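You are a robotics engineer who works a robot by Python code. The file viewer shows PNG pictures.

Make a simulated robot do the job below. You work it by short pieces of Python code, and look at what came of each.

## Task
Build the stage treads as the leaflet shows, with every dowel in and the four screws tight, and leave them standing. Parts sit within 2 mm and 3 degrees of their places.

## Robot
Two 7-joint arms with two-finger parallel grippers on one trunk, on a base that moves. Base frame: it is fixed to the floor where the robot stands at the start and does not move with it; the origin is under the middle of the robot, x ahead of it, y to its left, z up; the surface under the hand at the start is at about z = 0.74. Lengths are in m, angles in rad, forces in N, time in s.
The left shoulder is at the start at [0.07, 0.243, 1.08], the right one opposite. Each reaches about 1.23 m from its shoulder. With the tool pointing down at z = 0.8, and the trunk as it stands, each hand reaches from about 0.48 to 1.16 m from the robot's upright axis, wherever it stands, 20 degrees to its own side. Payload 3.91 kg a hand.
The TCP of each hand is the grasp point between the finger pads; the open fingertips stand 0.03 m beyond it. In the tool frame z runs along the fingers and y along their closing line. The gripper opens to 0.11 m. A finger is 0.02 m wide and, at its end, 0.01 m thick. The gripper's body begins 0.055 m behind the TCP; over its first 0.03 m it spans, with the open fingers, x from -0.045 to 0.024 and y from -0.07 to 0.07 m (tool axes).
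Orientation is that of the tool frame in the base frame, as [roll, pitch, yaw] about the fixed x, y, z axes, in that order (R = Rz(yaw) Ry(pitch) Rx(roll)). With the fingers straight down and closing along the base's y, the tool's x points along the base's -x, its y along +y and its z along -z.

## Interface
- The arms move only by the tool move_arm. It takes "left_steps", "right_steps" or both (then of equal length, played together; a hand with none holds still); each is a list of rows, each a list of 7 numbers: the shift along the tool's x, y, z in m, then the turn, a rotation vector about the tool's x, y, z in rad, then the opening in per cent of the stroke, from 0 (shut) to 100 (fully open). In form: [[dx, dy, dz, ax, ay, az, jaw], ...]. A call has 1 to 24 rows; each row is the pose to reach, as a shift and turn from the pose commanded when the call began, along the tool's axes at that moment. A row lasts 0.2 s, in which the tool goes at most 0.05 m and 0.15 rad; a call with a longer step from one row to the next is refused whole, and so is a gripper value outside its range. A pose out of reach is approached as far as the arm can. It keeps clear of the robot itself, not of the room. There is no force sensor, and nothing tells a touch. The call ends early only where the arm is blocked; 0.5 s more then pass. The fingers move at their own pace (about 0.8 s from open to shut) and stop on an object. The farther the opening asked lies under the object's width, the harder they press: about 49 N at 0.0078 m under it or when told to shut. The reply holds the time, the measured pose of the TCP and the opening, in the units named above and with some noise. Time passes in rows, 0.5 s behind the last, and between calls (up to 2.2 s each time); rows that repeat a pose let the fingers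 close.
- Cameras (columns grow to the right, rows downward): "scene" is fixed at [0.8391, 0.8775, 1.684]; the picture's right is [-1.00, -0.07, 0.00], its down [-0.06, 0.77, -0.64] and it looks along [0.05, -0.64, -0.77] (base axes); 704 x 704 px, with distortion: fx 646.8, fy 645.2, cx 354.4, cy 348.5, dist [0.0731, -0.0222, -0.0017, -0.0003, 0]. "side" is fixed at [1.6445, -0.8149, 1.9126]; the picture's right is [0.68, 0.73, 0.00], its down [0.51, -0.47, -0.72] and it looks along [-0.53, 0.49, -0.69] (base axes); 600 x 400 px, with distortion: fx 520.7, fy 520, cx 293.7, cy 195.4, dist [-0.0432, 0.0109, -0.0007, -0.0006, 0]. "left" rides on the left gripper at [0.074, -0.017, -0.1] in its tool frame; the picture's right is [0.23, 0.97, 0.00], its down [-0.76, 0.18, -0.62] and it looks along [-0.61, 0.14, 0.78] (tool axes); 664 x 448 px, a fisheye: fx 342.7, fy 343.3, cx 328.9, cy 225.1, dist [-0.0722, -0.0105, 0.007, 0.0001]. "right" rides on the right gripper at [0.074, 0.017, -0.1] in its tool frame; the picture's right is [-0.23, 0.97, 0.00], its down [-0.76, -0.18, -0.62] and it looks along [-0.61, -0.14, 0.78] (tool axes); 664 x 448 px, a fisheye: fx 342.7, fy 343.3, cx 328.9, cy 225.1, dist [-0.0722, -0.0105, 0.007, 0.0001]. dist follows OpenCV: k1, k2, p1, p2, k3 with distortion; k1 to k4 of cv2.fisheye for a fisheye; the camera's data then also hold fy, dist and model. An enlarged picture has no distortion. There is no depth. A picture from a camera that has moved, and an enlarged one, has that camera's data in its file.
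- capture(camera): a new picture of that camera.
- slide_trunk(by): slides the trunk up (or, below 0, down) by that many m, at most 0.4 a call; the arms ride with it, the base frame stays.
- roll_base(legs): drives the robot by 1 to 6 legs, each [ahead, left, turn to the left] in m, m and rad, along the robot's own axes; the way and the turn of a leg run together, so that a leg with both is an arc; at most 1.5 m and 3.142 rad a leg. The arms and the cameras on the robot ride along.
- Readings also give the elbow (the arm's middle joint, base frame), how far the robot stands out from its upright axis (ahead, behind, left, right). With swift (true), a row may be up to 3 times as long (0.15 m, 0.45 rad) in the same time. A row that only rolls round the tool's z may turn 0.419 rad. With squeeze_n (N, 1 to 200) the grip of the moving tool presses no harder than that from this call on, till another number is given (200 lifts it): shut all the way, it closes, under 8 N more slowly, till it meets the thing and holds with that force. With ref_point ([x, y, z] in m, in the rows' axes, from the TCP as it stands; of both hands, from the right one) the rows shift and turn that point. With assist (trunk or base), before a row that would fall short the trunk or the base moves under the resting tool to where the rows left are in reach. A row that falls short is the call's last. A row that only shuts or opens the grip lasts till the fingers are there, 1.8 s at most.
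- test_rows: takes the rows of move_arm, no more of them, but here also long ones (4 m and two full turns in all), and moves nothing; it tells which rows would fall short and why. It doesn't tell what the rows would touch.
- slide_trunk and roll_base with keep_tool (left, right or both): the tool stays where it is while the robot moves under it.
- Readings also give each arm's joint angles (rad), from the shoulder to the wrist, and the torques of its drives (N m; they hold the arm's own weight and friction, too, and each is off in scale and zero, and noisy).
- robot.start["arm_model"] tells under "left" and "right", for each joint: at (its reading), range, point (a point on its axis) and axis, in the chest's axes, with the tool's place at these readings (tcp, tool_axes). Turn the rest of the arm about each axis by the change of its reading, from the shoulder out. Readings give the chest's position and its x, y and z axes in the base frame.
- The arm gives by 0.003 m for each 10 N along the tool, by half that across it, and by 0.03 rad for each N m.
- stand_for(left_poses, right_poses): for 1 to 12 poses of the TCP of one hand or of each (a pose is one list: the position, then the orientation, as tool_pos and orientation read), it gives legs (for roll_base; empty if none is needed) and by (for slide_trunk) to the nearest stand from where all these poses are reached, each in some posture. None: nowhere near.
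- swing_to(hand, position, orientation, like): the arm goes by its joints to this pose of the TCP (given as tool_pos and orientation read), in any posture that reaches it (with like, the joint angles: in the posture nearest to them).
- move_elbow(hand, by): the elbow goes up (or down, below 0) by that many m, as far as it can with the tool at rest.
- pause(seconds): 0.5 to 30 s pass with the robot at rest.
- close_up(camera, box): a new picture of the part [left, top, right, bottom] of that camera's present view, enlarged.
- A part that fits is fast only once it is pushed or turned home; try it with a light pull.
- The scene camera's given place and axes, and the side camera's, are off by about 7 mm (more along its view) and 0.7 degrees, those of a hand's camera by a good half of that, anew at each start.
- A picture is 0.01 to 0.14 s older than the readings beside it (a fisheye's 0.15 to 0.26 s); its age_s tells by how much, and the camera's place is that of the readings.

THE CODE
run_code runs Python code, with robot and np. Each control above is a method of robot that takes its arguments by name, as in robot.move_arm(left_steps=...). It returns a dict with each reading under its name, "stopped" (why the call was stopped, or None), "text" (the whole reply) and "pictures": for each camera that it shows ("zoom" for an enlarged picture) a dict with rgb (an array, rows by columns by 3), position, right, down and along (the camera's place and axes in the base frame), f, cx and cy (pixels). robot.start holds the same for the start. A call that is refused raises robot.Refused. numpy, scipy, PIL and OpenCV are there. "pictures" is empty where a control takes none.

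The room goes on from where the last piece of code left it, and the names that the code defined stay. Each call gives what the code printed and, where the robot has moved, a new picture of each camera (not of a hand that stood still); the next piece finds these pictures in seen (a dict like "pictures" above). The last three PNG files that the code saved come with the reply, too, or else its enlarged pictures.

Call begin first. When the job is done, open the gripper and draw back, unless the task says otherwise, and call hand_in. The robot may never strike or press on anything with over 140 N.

Request:
begin()

```text
The code runs in /workdir/runs/start0.
clock: 0.0
left_tool_pos: [0.6081, 0.2044, 1.1034]
left_orientation: [3.139, 0.0, 3.141]
left_gripper_width: 0.1101
left_joint angles: [1.735, 0.916, -1.299, 2.129, 1.871, -1.85, 1.269]
left_joint torques: [38.16, -1.39, 12.44, 1.3, -0.44, -0.34, 0.22]
left_elbow: [0.4229, 0.6498, 1.1466]
right_tool_pos: [0.7663, -0.4095, 1.0491]
right_orientation: [-3.141, -0.002, 3.141]
right_gripper_width: 0.1103
right_joint angles: [1.363, 0.984, -0.962, 1.747, -1.62, 2.012, -2.428]
right_joint torques: [33.82, 12.01, 24.48, 5.5, -0.85, 0.7, 0.08]
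right_elbow: [0.3904, -0.6756, 1.0341]
trunk travel left (down, up): [-0.525, 0.415]
robot x, y, heading: [-0.0029, -0.0017, -0.007]
stands out: [0.834, 0.27, 0.735, 0.774]
chest position: [0.0096, 0.0001, 1.0795]
chest axes: [[1.0, 0.0, -0.009], [0.0, 1.0, 0.0008], [0.009, -0.0008, 1.0]]
at 0 s; pictures: scene, right, left, side
```

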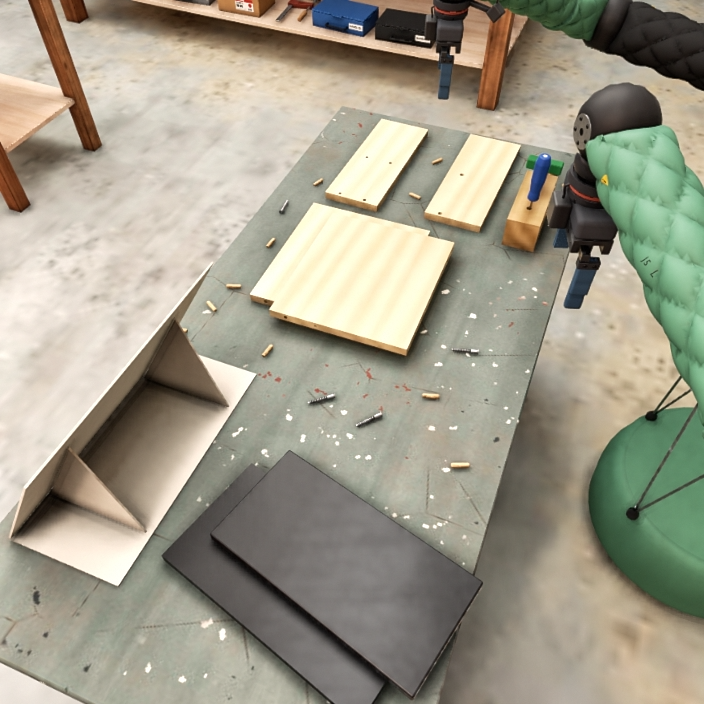

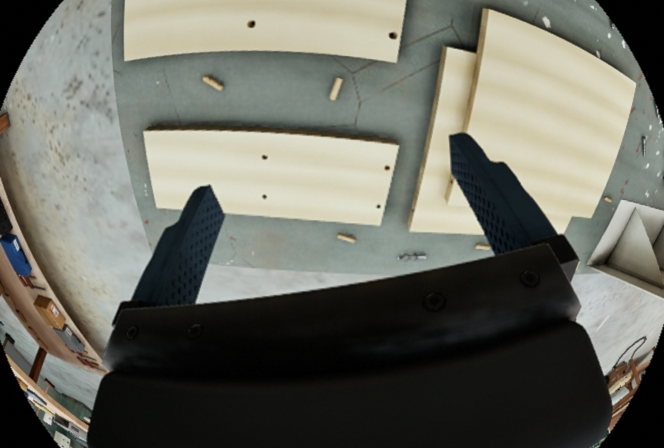

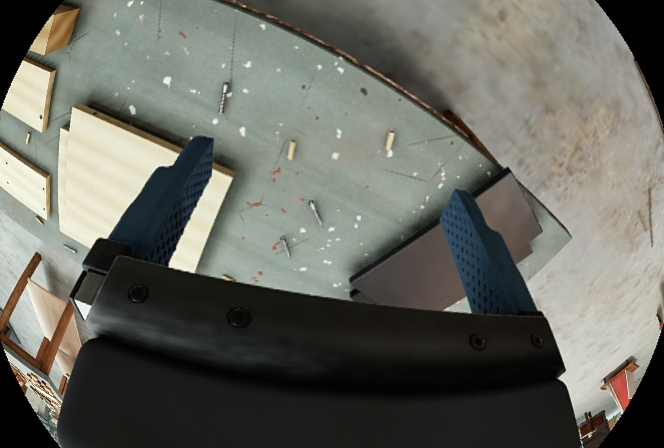

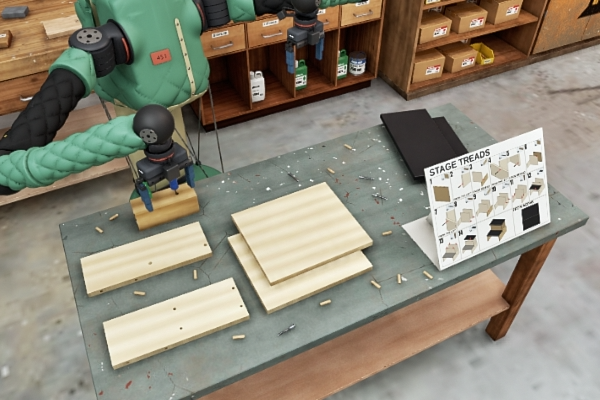

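```python
print(robot.start.keys())
print(robot.start['arm_model'])
from PIL import Image
r=robot.close_up(camera='side',box=[415,120,565,275])
p=r['pictures']['zoom']; print(p['rgb'].shape,{k:v for k,v in p.items() if k!='rgb'})
print(r['text'])
```

```text
dict_keys(['stopped', 'text', 'clock', 'left_tool_pos', 'left_orientation', 'left_gripper_width', 'left_joint angles', 'left_joint torques', 'left_elbow', 'right_tool_pos', 'right_orientation', 'right_gripper_width', 'right_joint angles', 'right_joint torques', 'right_elbow', 'trunk travel left (down, up)', 'robot x, y, heading', 'stands out', 'chest position', 'chest axes', 'pictures', 'arm_model'])
{'left': {'at': [1.73503, 0.91612, -1.29887, 2.12843, 1.87029, -1.85057, 1.26816], 'range': [[-1.15192, 2.96706], [-0.40143, 2.56563], [-2.56563, 2.56563], [0.03491, 2.51327], [-2.86234, 2.86234], [-2.00713, 2.00713], [-3.00197, 3.00197]], 'point': [[0.0602, 0.1567, 0.0012], [0.0602, 0.2434, 0.0011], [0.1576, 0.3721, 0.018], [0.4108, 0.6506, 0.0723], [0.4886, 0.5176, 0.1283], [0.5843, 0.2062, 0.2238], [0.5853, 0.2062, 0.1688]], 'axis': [[0.0, -1.0, 0.0008], [-0.1724, 0.0008, 0.985], [-0.5998, -0.7933, -0.1044], [0.3759, -0.1642, -0.912], [-0.2818, 0.9173, -0.2814], [-0.9544, -0.2982, -0.0162], [-0.0171, 0.0004, 0.9999]], 'slides': [False, False, False, False, False, False, False], 'tcp': [0.5876, 0.2061, 0.0338], 'tool_axes': [[-0.9999, -0.0001, -0.0171], [-0.0001, 1.0, -0.0004], [0.0171, -0.0004, -0.9999]]}, 'right': {'at': [1.36258, 0.98506, -0.96133, 1.74725, -1.62036, 2.01236, -2.42758], 'range': [[-1.15192, 2.96706], [-0.40143, 2.56563], [-2.56563, 2.56563], [0.03491, 2.51327], [-2.86234, 2.86234], [-2.00713, 2.00713], [-3.00197, 3.00197]], 'point': [[0.0602, -0.155, 0.0014], [0.0602, -0.2416, 0.0015], [0.1481, -0.3768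, -0.0162], [0.3823, -0.6755, -0.0415], [0.5152, -0.6083, 0.0272], [0.7446, -0.407, 0.1759], [0.7455, -0.4071, 0.1209]], 'axis': [[0.0, -1.0, 0.0008], [-0.1979, -0.0008, -0.9802], [0.5418, -0.8334, -0.1087], [-0.3053, -0.3157, 0.8984], [0.6757, 0.5929, 0.438], [-0.655, 0.7555, -0.0122], [0.017, -0.0014, -0.9999]], 'slides': [False, False, False, False, False, False, False], 'tcp': [0.7478, -0.4073, -0.014], 'tool_axes': [[-0.9999, -0.0004, -0.017], [-0.0003, 1.0, -0.0014], [0.017, -0.0014, -0.9999]]}}
(396, 600, 3) {'position': array([ 1.6445, -0.8149,  1.9126]), 'right': array([0.6841, 0.7293, 0.    ]), 'down': array([ 0.5057, -0.4744, -0.7205]), 'along': array([-0.5255,  0.493 , -0.6934]), 'f': 1311.0, 'cx': -199.4, 'cy': 192.1, 'age_s': 0.053}
2.52 times; it has an f, cx and cy of its own
at 0 s; pictures: 002_zoom.png
```

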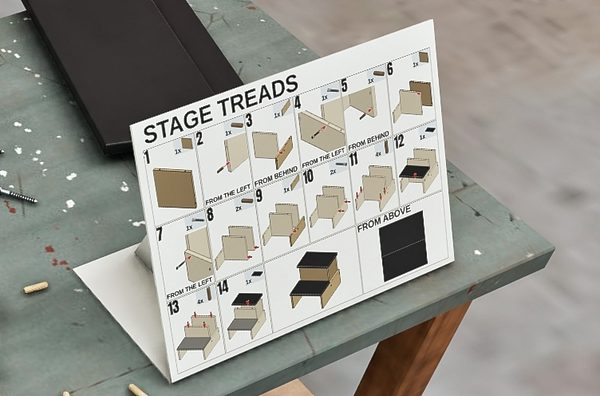

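```python
def zoom(cam,box,name=None,scale=1):
    r=robot.close_up(camera=cam,box=[int(b) for b in box]); p=r['pictures']['zoom']
    if name:
        im=Image.fromarray(p['rgb'])
        if scale!=1: im=im.resize((int(im.width*scale),int(im.height*scale)),Image.LANCZOS)
        im.save(name)
    return p
zoom('side',[420,150,520,217],'a.png',2)
zoom('side',[470,128,570,195],'b.png',2)
zoom('side',[425,200,525,267],'c.png',2)
```

```text
at 0 s; pictures: a.png, b.png, c.png
```

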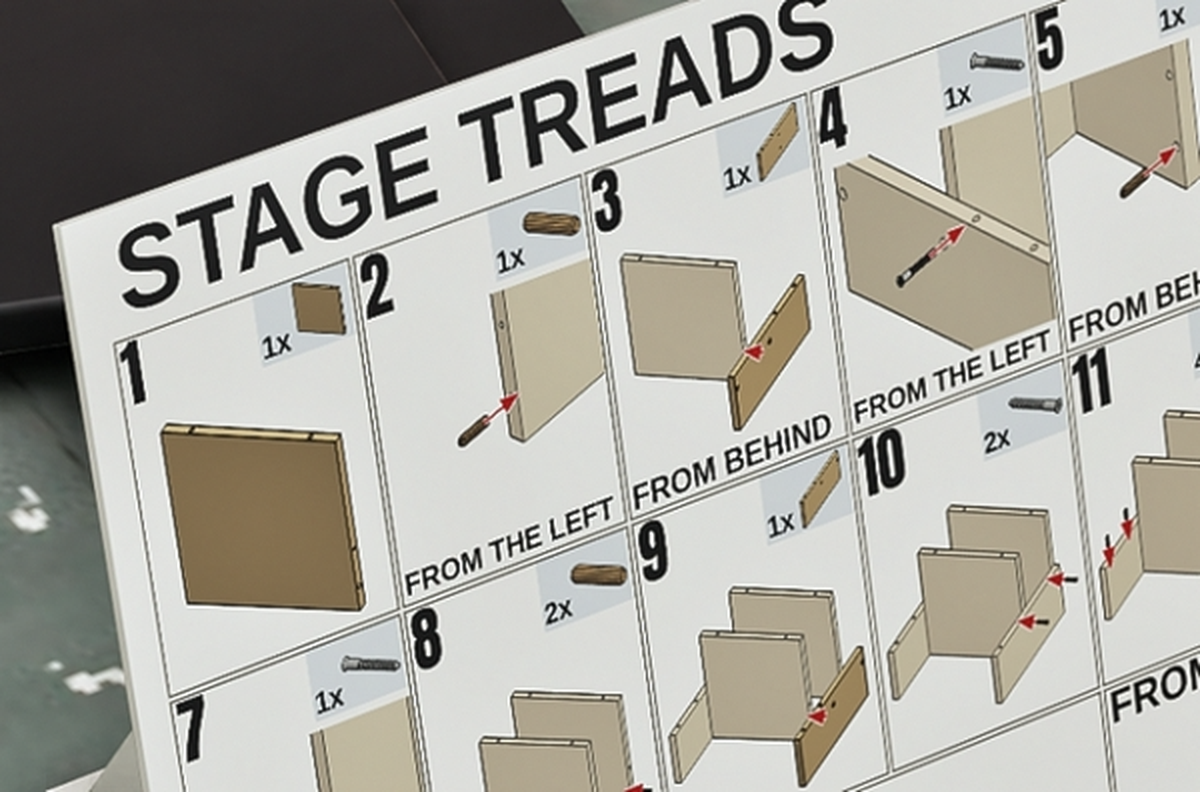

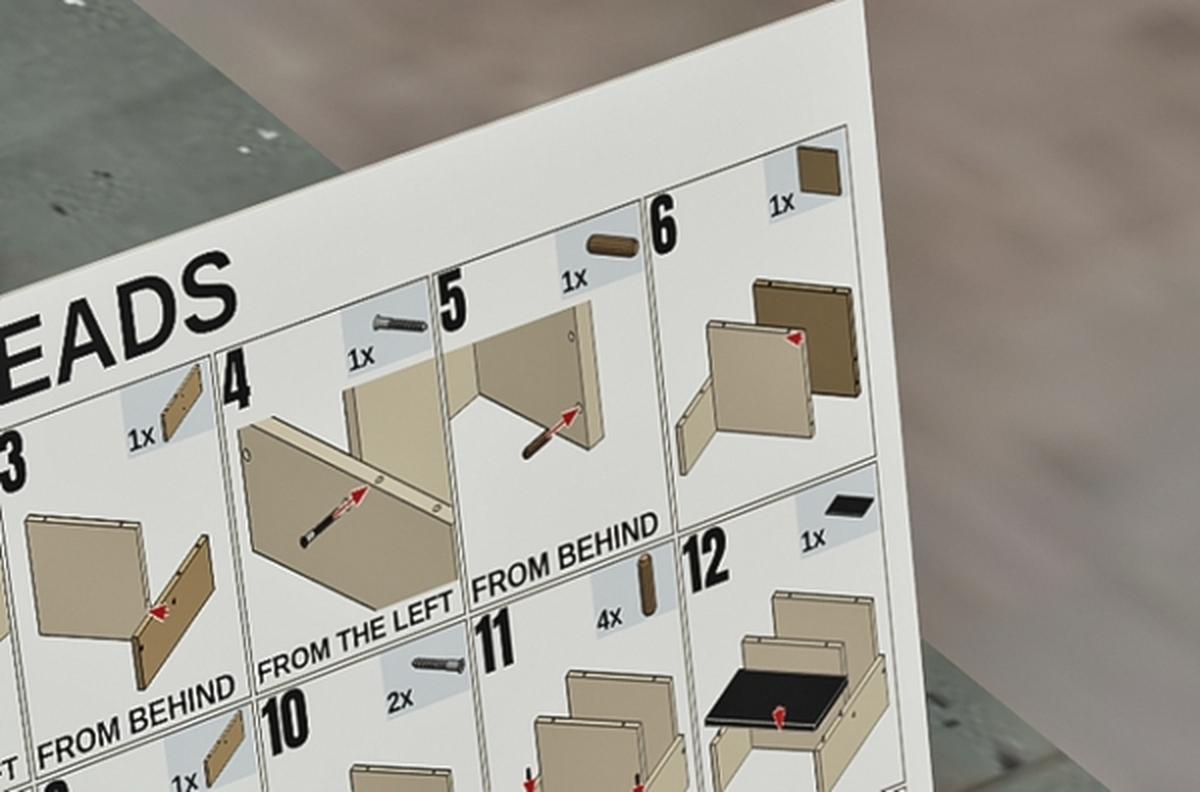

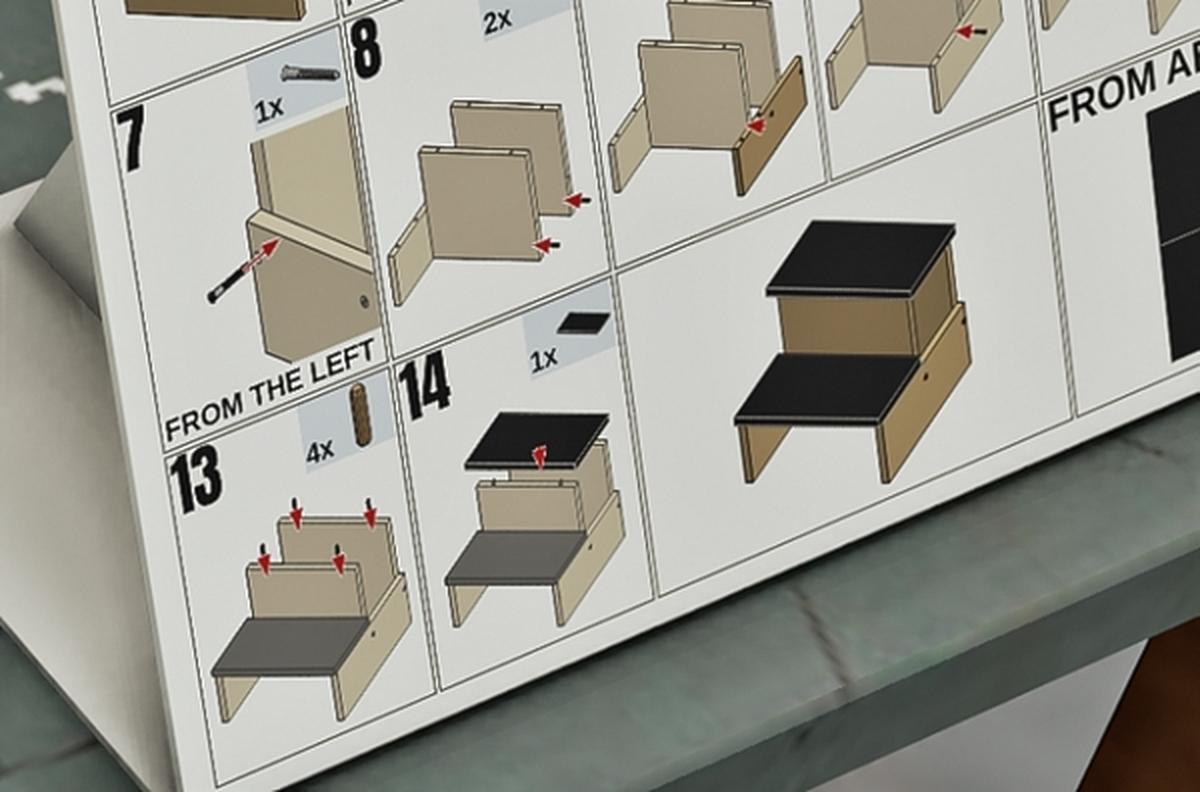

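```python
zoom('side',[465,175,565,242],'a.png',2)
zoom('scene',[300,100,580,260],'b.png',1.5)
zoom('scene',[180,190,480,400],'c.png',1.5)
```

```text
at 0 s; pictures: a.png, b.png, c.png
```

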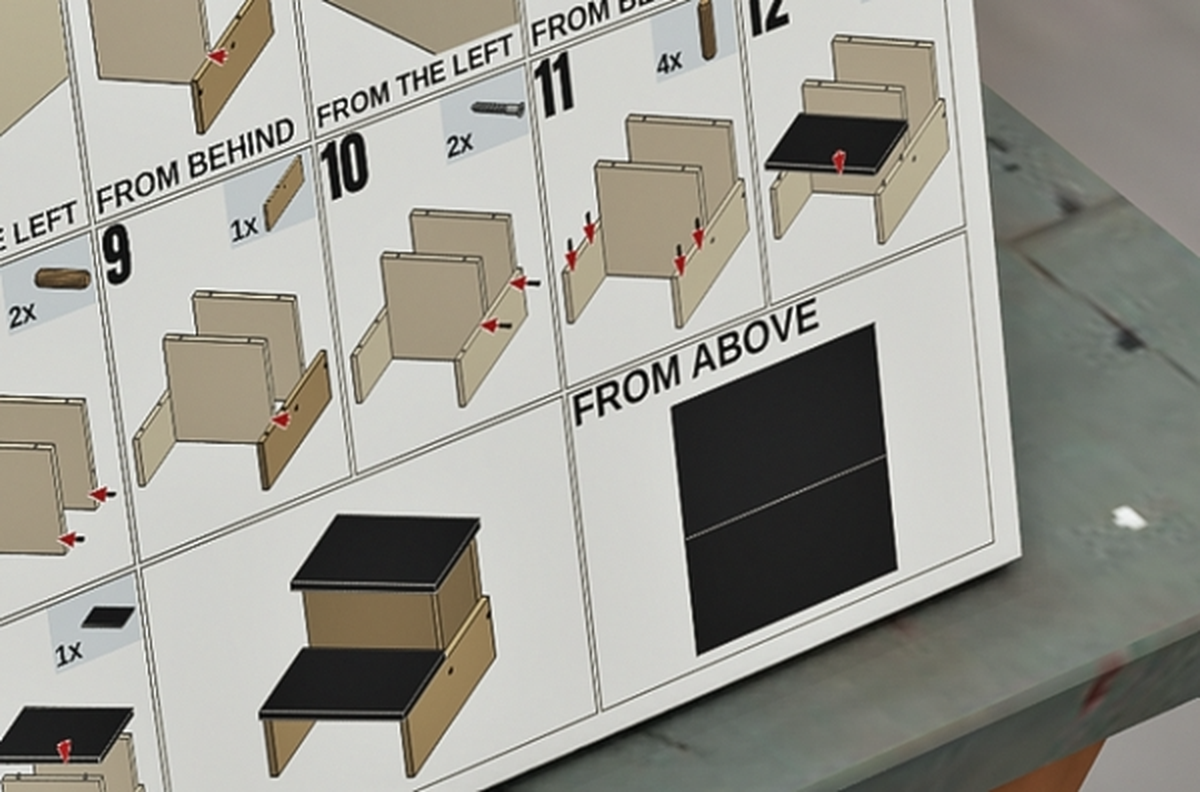

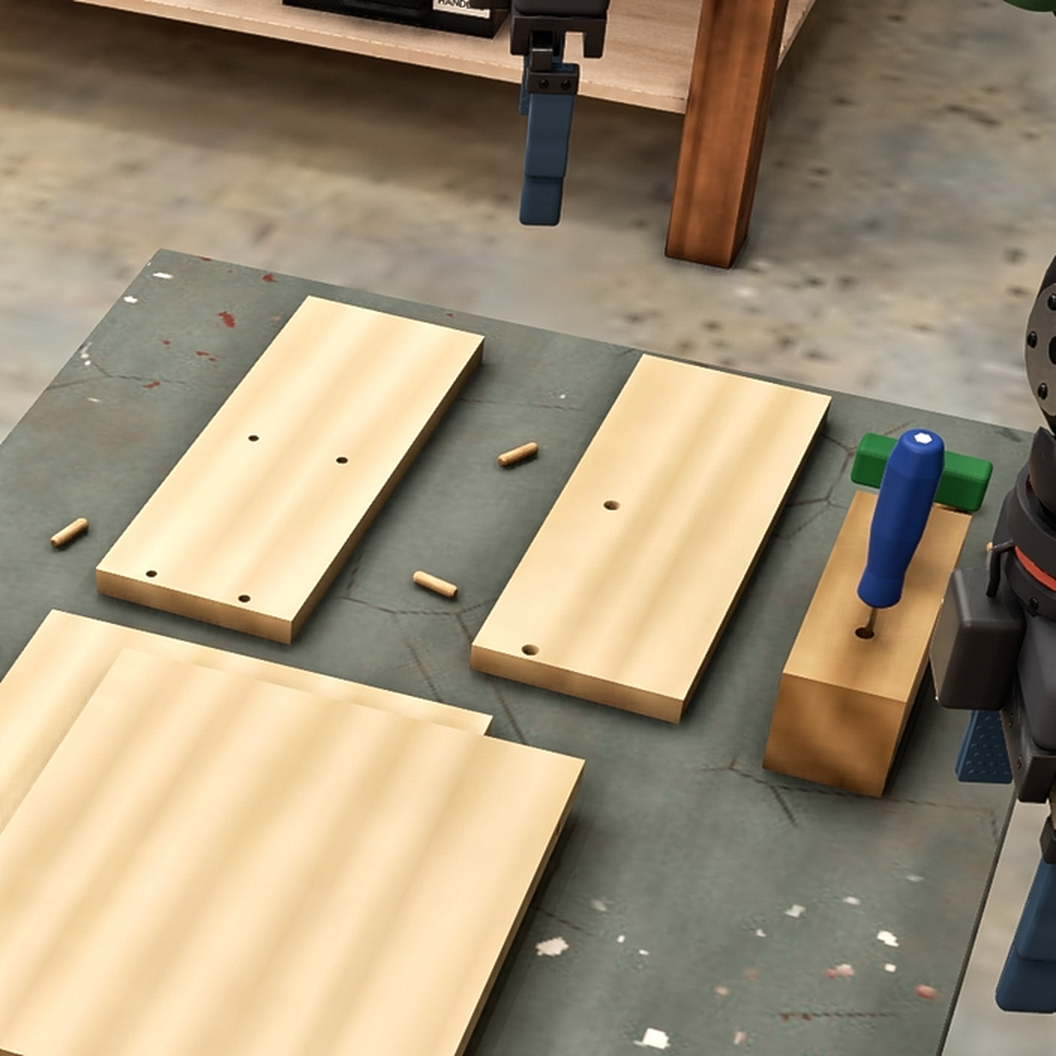

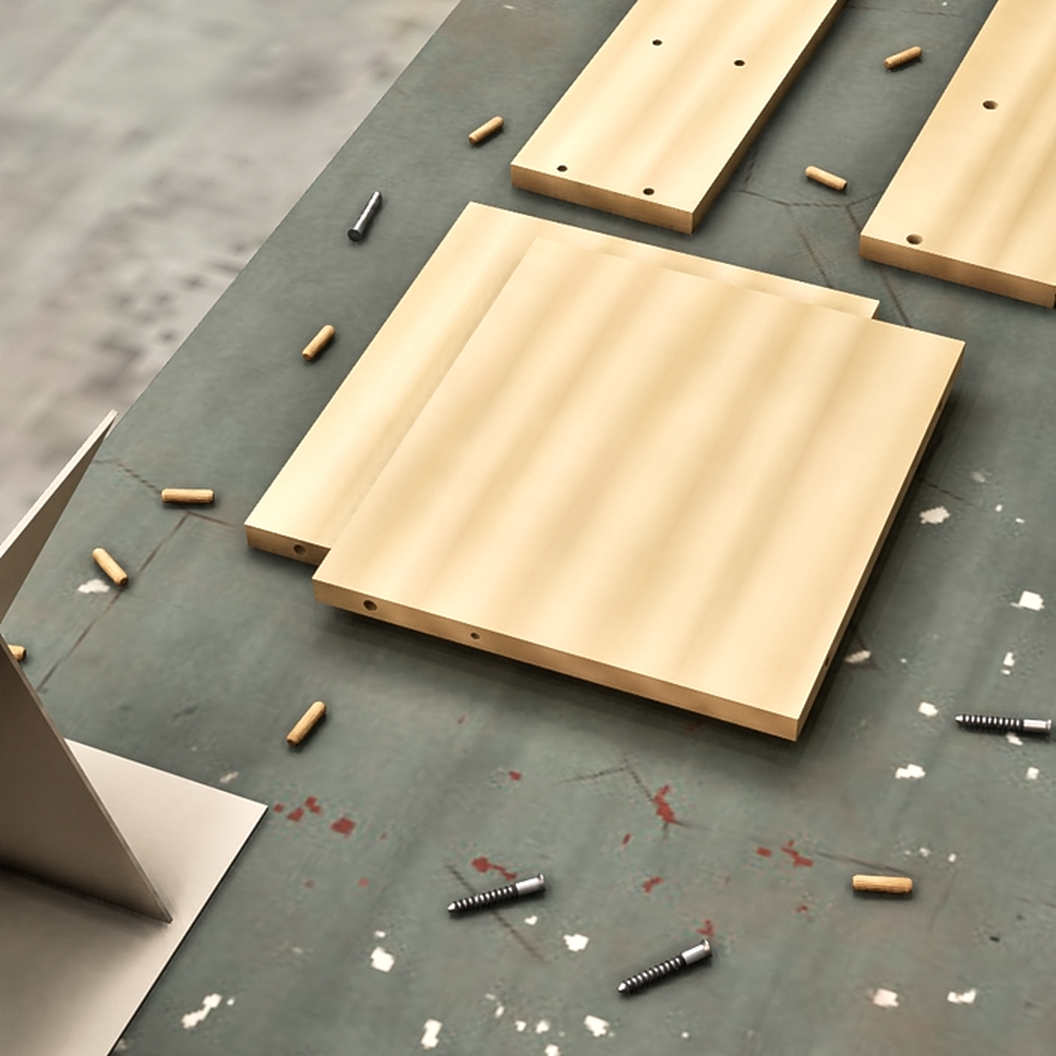

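```python
import time, os, scipy, cv2
print(os.cpu_count(), cv2.__version__, scipy.__version__)
for c,p in robot.start['pictures'].items(): print(c,{k:v for k,v in p.items() if k!='rgb'})
zoom('scene',[480,140,597,257],'a.png',1.3)
zoom('scene',[290,350,407,467],'b.png',1.3)
zoom('side',[60,160,260,380],'c.png',2)
```

```text
2 4.12.0 1.16.1
scene {'position': array([0.8391, 0.8775, 1.684 ]), 'right': array([-0.9974, -0.0721,  0.    ]), 'down': array([-0.0555,  0.7675, -0.6386]), 'along': array([ 0.046 , -0.637 , -0.7695]), 'f': 646.8, 'cx': 354.4, 'cy': 348.5, 'fy': 645.2, 'dist': array([ 0.0731, -0.0222, -0.0017, -0.0003,  0.    ]), 'model': 'radial', 'age_s': 0.039}
right {'position': array([ 0.6933, -0.3923,  1.1506]), 'right': array([0.227 , 0.9739, 0.0014]), 'down': array([ 0.762 , -0.1786,  0.6225]), 'along': array([ 0.6065, -0.1401, -0.7827]), 'f': 342.7, 'cx': 328.9, 'cy': 225.1, 'fy': 343.3, 'dist': array([-0.0722, -0.0105,  0.007 ,  0.0001]), 'model': 'fisheye', 'age_s': 0.189}
left {'position': array([0.5349, 0.1847, 1.2035]), 'right': array([-0.2263,  0.974 ,  0.0011]), 'down': array([0.7624, 0.1764, 0.6226]), 'along': array([ 0.6062,  0.1417, -0.7826]), 'f': 342.7, 'cx': 328.9, 'cy': 225.1, 'fy': 343.3, 'dist': array([-0.0722, -0.0105,  0.007 ,  0.0001]), 'model': 'fisheye', 'age_s': 0.237}
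side {'position': array([ 1.6445, -0.8149,  1.9126]), 'right': array([0.6841, 0.7293, 0.    ]), 'down': array([ 0.5057, -0.4744, -0.7205]), 'along': array([-0.5255,  0.493 , -0.6934]), 'f': 520.7, 'cx': 293.7, 'cy': 195.4, 'fy': 520.0, 'dist': array([-0.0432,  0.0109, -0.0007, -0.0006,  0.    ]), 'model': 'radial', 'age_s': 0.053}
at 0 s; pictures: a.png, b.png, c.png
```

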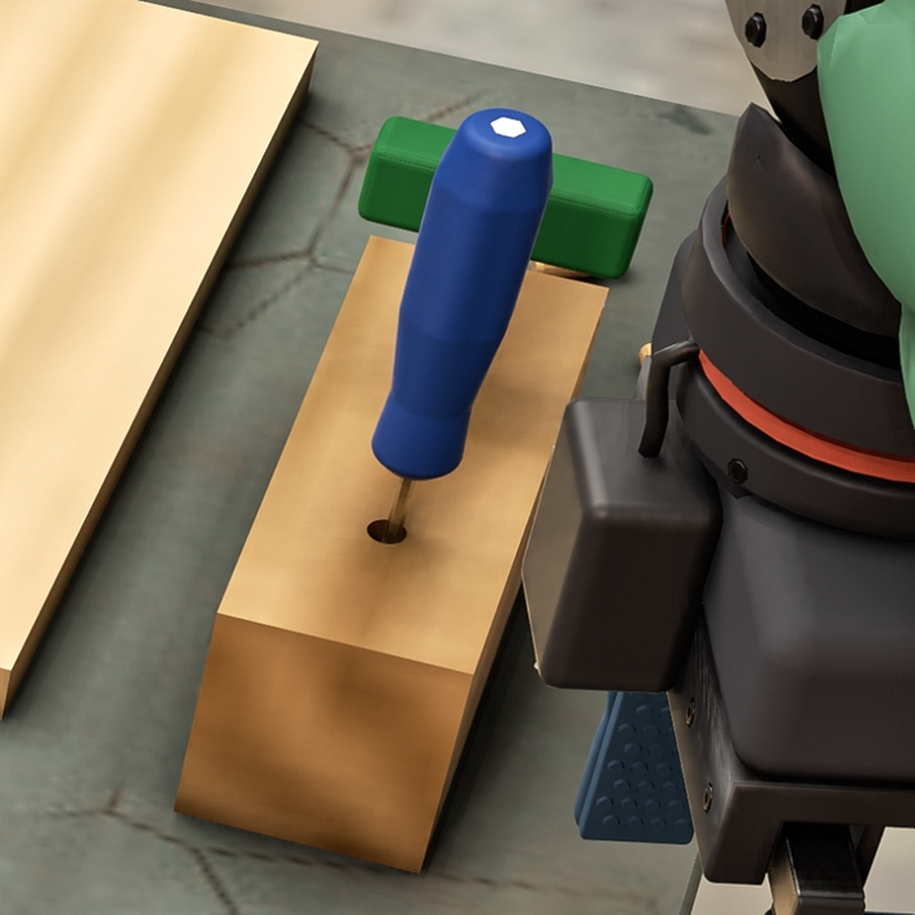

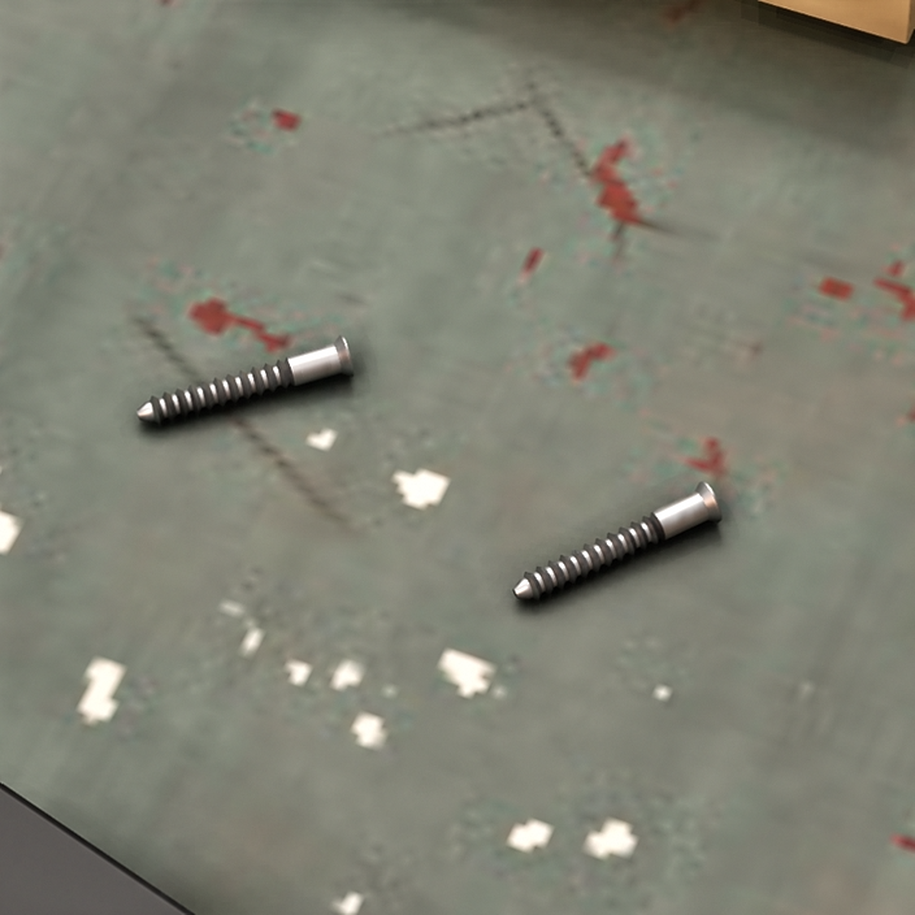

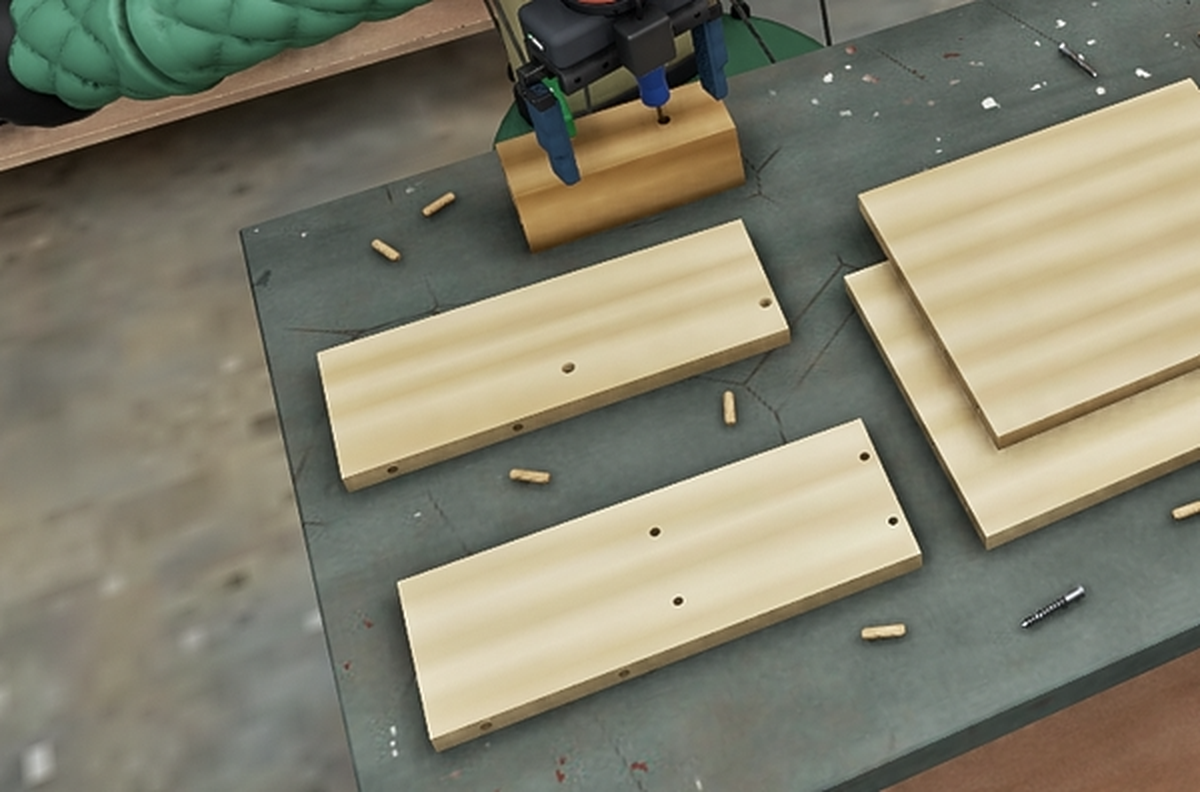

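```python
lib = r'''
import numpy as np, cv2, time, pickle
from PIL import Image, ImageDraw
from scipy.spatial.transform import Rotation as Rot
from scipy.optimize import least_squares
np.set_printoptions(precision=4,suppress=True,linewidth=160)
A=lambda *x: np.array(x[0] if len(x)==1 else x,float)
def unit(v): v=np.array(v,float); return v/np.linalg.norm(v)
def rpy2R(o): return Rot.from_euler('xyz',o).as_matrix()
def R2rpy(R): return Rot.from_matrix(R).as_euler('xyz')
def rv2R(v): return Rot.from_rotvec(v).as_matrix()
def R2rv(R): return Rot.from_matrix(R).as_rotvec()
def Rx(a): return rv2R([a,0,0])
def Ry(a): return rv2R([0,a,0])
def Rz(a): return rv2R([0,0,a])
rad=np.radians; deg=np.degrees
def camR(p):
    R=np.stack([p['right'],p['down'],p['along']],1); u,s,vt=np.linalg.svd(R); return u@vt
def cam_proj(p,Xc):
    Xc=np.atleast_2d(Xc); x=Xc[:,0]/Xc[:,2]; y=Xc[:,1]/Xc[:,2]
    f=p['f']; fy=p.get('fy',f); m=p.get('model')
    if m=='fisheye':
        k=p['dist']; rr=np.hypot(Xc[:,0],Xc[:,1])+1e-12; th=np.arctan2(rr,Xc[:,2])
        td=th*(1+k[0]*th**2+k[1]*th**4+k[2]*th**6+k[3]*th**8); x=Xc[:,0]*td/rr; y=Xc[:,1]*td/rr
    elif m=='radial':
        k1,k2,p1,p2,k3=p['dist']; r2=x*x+y*y; s=1+k1*r2+k2*r2**2+k3*r2**3
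        x,y=x*s+2*p1*x*y+p2*(r2+2*x*x), y*s+p1*(r2+2*y*y)+2*p2*x*y
    return np.stack([f*x+p['cx'],fy*y+p['cy']],1)
def proj(p,X):
    X=np.array(X,float); o=cam_proj(p,(np.atleast_2d(X)-p['position'])@camR(p)); return o[0] if X.ndim==1 else o
def cam_ray(p,uv):
    uv=np.atleast_2d(np.array(uv,float)); f=p['f']; fy=p.get('fy',f); m=p.get('model')
    x=(uv[:,0]-p['cx'])/f; y=(uv[:,1]-p['cy'])/fy
    if m=='fisheye':
        k=p['dist']; td=np.hypot(x,y)+1e-12; th=td.copy()
        for i in range(20):
            g=th*(1+k[0]*th**2+k[1]*th**4+k[2]*th**6+k[3]*th**8)-td
            th-=g/(1+3*k[0]*th**2+5*k[1]*th**4+7*k[2]*th**6+9*k[3]*th**8)
        return np.stack([x/td*np.sin(th),y/td*np.sin(th),np.cos(th)],1)
    if m=='radial':
        k1,k2,p1,p2,k3=p['dist']; x0,y0=x.copy(),y.copy()
        for i in range(20):
            r2=x*x+y*y; s=1+k1*r2+k2*r2**2+k3*r2**3
            x,y=(x0-2*p1*x*y-p2*(r2+2*x*x))/s,(y0-p1*(r2+2*y*y)-2*p2*x*y)/s
    d=np.stack([x,y,np.ones_like(x)],1); return d/np.linalg.norm(d,axis=1)[:,None]
def ray(p,uv):
    d=cam_ray(p,uv)@camR(p).T; return d[0] if np.ndim(uv)==1 else d
def hit(p,uv,z=None,n=None,p0=None):
    if z is not None: n=A(0,0,1); p0=A(0,0,z)
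    d=np.atleast_2d(ray(p,uv)); t=((p0-p['position'])@n)/(d@n); o=p['position']+d*t[:,None]
    return o[0] if np.ndim(uv)==1 else o
def tri(obs,verbose=False):
    M=np.zeros((3,3)); b=np.zeros(3)
    for p,uv in obs:
        d=ray(p,uv); Q=np.eye(3)-np.outer(d,d); M+=Q; b+=Q@p['position']
    X=np.linalg.solve(M,b)
    res=[np.linalg.norm(np.cross(X-p['position'],ray(p,uv))) for p,uv in obs]
    return X,np.array(res)
def save(rgb,name,scale=1):
    im=Image.fromarray(np.ascontiguousarray(rgb).astype(np.uint8))
    if scale!=1: im=im.resize((int(im.width*scale),int(im.height*scale)),Image.LANCZOS)
    im.save(name)
'''
open('lib0.py','w').write(lib); exec(lib)
S0=robot.start['pictures']['scene']; D0=robot.start['pictures']['side']
pairs={'railA_c1':((382,118),(112,368)),'railA_c2':((428,129),(104,321)),'railA_c3':((376,206),(232,278)),'railA_c4':((326,193),(249,315)),
'railB_c1':((470,134),(87,293)),'railB_c2':((521,144),(80,259)),'railB_c3':((480,227),(199,222)),'railB_c4':((425,212),(212,254)),
'top_c1':((407,349),(326,182)),'top_c2':((454,242),(232,214)),'top_c3':((270,309),(373,241)),'low_c3':((250,294),(373,265)),'low_c4':((314,203),(268,311)),
'table_c':((572,153),(59,224))}
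for k,(a,b) in pairs.items(): print(k,*tri([(S0,a),(D0,b)]))
for k,uv in {'t1':(290,450),'t2':(482,582),'t3':(414,694),'t4':(211,537),'b1':(252,464),'b2':(163,556)}.items(): print(k,hit(S0,uv,0.772 if k[0]=='t' else 0.756))
for uv in [(343,107),(572,153),(470,640),(0,660),(0,520),(255,373),(120,585),(10,540)]: print(uv,hit(S0,uv,0.74))
for uv in [(59,224),(447,102),(589,219),(97,399)]: print(uv,hit(D0,uv,0.74))
```

```text
railA_c1 [ 0.8838 -0.7186  0.7287] [0.0044 0.0044]
railA_c2 [ 0.7583 -0.6665  0.7356] [0.0009 0.0009]
railA_c3 [ 0.8782 -0.3347  0.7391] [0.0019 0.0019]
railA_c4 [ 1.0004 -0.3768  0.7362] [0.0038 0.0038]
railB_c1 [ 0.6472 -0.6562  0.7337] [0.0016 0.0016]
railB_c2 [ 0.5216 -0.6146  0.7348] [0.0001 0.0001]
railB_c3 [ 0.6418 -0.2758  0.7401] [0.0005 0.0005]
railB_c4 [ 0.7664 -0.3223  0.7366] [0.0034 0.0034]
top_c1 [0.8004 0.1171 0.7696] [0.0034 0.0034]
top_c2 [ 0.7043 -0.1931  0.7645] [0.0006 0.0006]
top_c3 [1.069  0.0346 0.7677] [0.0057 0.0057]
low_c3 [ 1.1194 -0.0206  0.7494] [0.0052 0.0052]
low_c4 [ 1.0252 -0.3334  0.7386] [0.0052 0.0052]
table_c [ 0.3829 -0.5966  0.7419] [0.0198 0.0198]
t1 [0.9821 0.3435 0.772 ]
t2 [0.685  0.5342 0.772 ]
t3 [0.7784 0.6803 0.772 ]
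t4 [1.0771 0.4967 0.772 ]
b1 [1.0423 0.3643 0.756 ]
b2 [1.1444 0.5228 0.756 ]
(343, 107) [ 0.9877 -0.7509  0.74  ]
(572, 153) [ 0.4017 -0.5734  0.74  ]
(470, 640) [0.7007 0.6022 0.74  ]
(0, 660) [1.325  0.6672 0.74  ]
(0, 520) [1.4099 0.4757 0.74  ]
(255, 373) [1.0733 0.1677 0.74  ]
(120, 585) [1.1992 0.5621 0.74  ]
(10, 540) [1.3818 0.5057 0.74  ]
(59, 224) [ 0.3524 -0.5986  0.74  ]
(447, 102) [0.7823 0.8387 0.74  ]
(589, 219) [1.4695 0.6221 0.74  ]
(97, 399) [ 0.9422 -0.7837  0.74  ]
at 0 s; pictures: none, as the robot has not moved
```

```python
t=time.time()
rs=[robot.pause(seconds=0.5) for i in range(12)]
print('t',time.time()-t); print(rs[0]['text'])
for k in ['left_tool_pos','left_orientation','right_tool_pos','left_gripper_width','left_joint angles','left_joint torques','robot x, y, heading','chest position']:
    a=np.array([r[k] for r in rs],float)
    if 'orient' in k: a=np.unwrap(a,axis=0)
    print(k,a.mean(0),a.std(0)*1000)
t=time.time()
cs=[robot.capture(camera='left') for i in range(6)]
print('t',time.time()-t, cs[0].keys(), cs[0]['text'])
for c in cs: p=c['pictures']['left']; print(p['position'],p['right'],p['along'])
t=time.time()
z=robot.close_up(camera='left',box=[260,120,370,194]); print(time.time()-t,z['text'],{k:v for k,v in z['pictures']['zoom'].items() if k!='rgb'},z['pictures']['zoom']['rgb'].shape)
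print(rs[0]['left_tool_pos'],rs[0]['left_orientation'],rs[0]['left_joint angles'])
```

```text
t 3.744370698928833
clock: 0.5
left_tool_pos: [0.6082, 0.2046, 1.1031]
left_orientation: [3.139, 0.0, 3.141]
left_gripper_width: 0.1101
left_joint angles: [1.735, 0.916, -1.3, 2.128, 1.871, -1.852, 1.267]
left_joint torques: [36.66, -3.01, 11.1, -0.14, -0.66, -0.56, 0.05]
left_elbow: [0.4229, 0.6498, 1.1466]
right_tool_pos: [0.7665, -0.4094, 1.0492]
right_orientation: [3.14, -0.002, 3.141]
right_gripper_width: 0.1103
right_joint angles: [1.363, 0.984, -0.962, 1.747, -1.62, 2.012, -2.428]
right_joint torques: [33.48, 12.52, 25.26, 4.89, -1.19, 0.68, 0.18]
right_elbow: [0.3904, -0.6756, 1.0341]
trunk travel left (down, up): [-0.525, 0.415]
robot x, y, heading: [-0.0029, -0.0017, -0.007]
stands out: [0.835, 0.27, 0.735, 0.774]
chest position: [0.0096, 0.0001, 1.0795]
chest axes: [[1.0, 0.0, -0.0091], [0.0, 1.0, 0.0008], [0.0091, -0.0008, 1.0]]
left_tool_pos [0.6082 0.2045 1.1031] [0.0373 0.0276 0.    ]
left_orientation [3.139 0.    3.141] [0. 0. 0.]
right_tool_pos [ 0.7664 -0.4094  1.0493] [0.0276 0.     0.0276]
left_gripper_width 0.11010000000000002 1.3877787807814457e-14
left_joint angles [ 1.735  0.916 -1.3    2.128  1.871 -1.852  1.267] [0. 0. 0. 0. 0. 0. 0.]
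left_joint torques [36.9608 -1.5192 11.6233  0.5942 -0.395  -0.545   0.2342] [ 793.0895 1066.6807  525.838   842.8173  134.133   130.9898  154.1892]
robot x, y, heading [-0.0029 -0.0017 -0.007 ] [0. 0. 0.]
chest position [0.0096 0.0001 1.0795] [0. 0. 0.]
t 10.833885669708252 dict_keys(['stopped', 'text', 'taken', 'pictures']) taken
[0.5352 0.1847 1.2033] [-0.2263  0.974   0.0022] [ 0.6054  0.1424 -0.7831]
[0.5352 0.1847 1.2033] [-0.2263  0.974   0.0022] [ 0.6054  0.1424 -0.7831]
[0.5352 0.1847 1.2033] [-0.2263  0.974   0.0022] [ 0.6054  0.1424 -0.7831]
[0.5352 0.1847 1.2033] [-0.2263  0.974   0.0022] [ 0.6054  0.1424 -0.7831]
[0.5352 0.1847 1.2033] [-0.2263  0.974   0.0022] [ 0.6054  0.1424 -0.7831]
[0.5352 0.1847 1.2033] [-0.2263  0.974   0.0022] [ 0.6054  0.1424 -0.7831]
1.6792914867401123 5.73 times; it has an f, cx and cy of its own {'position': array([0.5352, 0.1847, 1.2033]), 'right': array([-0.2263,  0.974 ,  0.0022]), 'down': array([0.763 , 0.1759, 0.622 ]), 'along': array([ 0.6054,  0.1424, -0.7831]), 'f': 1963.3, 'cx': 417.3, 'cy': 739.7, 'age_s': 0.24} (664, 664, 3)
[0.6082, 0.2046, 1.1031] [3.139, 0.0, 3.141] [1.735, 0.916, -1.3, 2.128, 1.871, -1.852, 1.267]
at 6 s; pictures: scene, side, 030_zoom.png
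```

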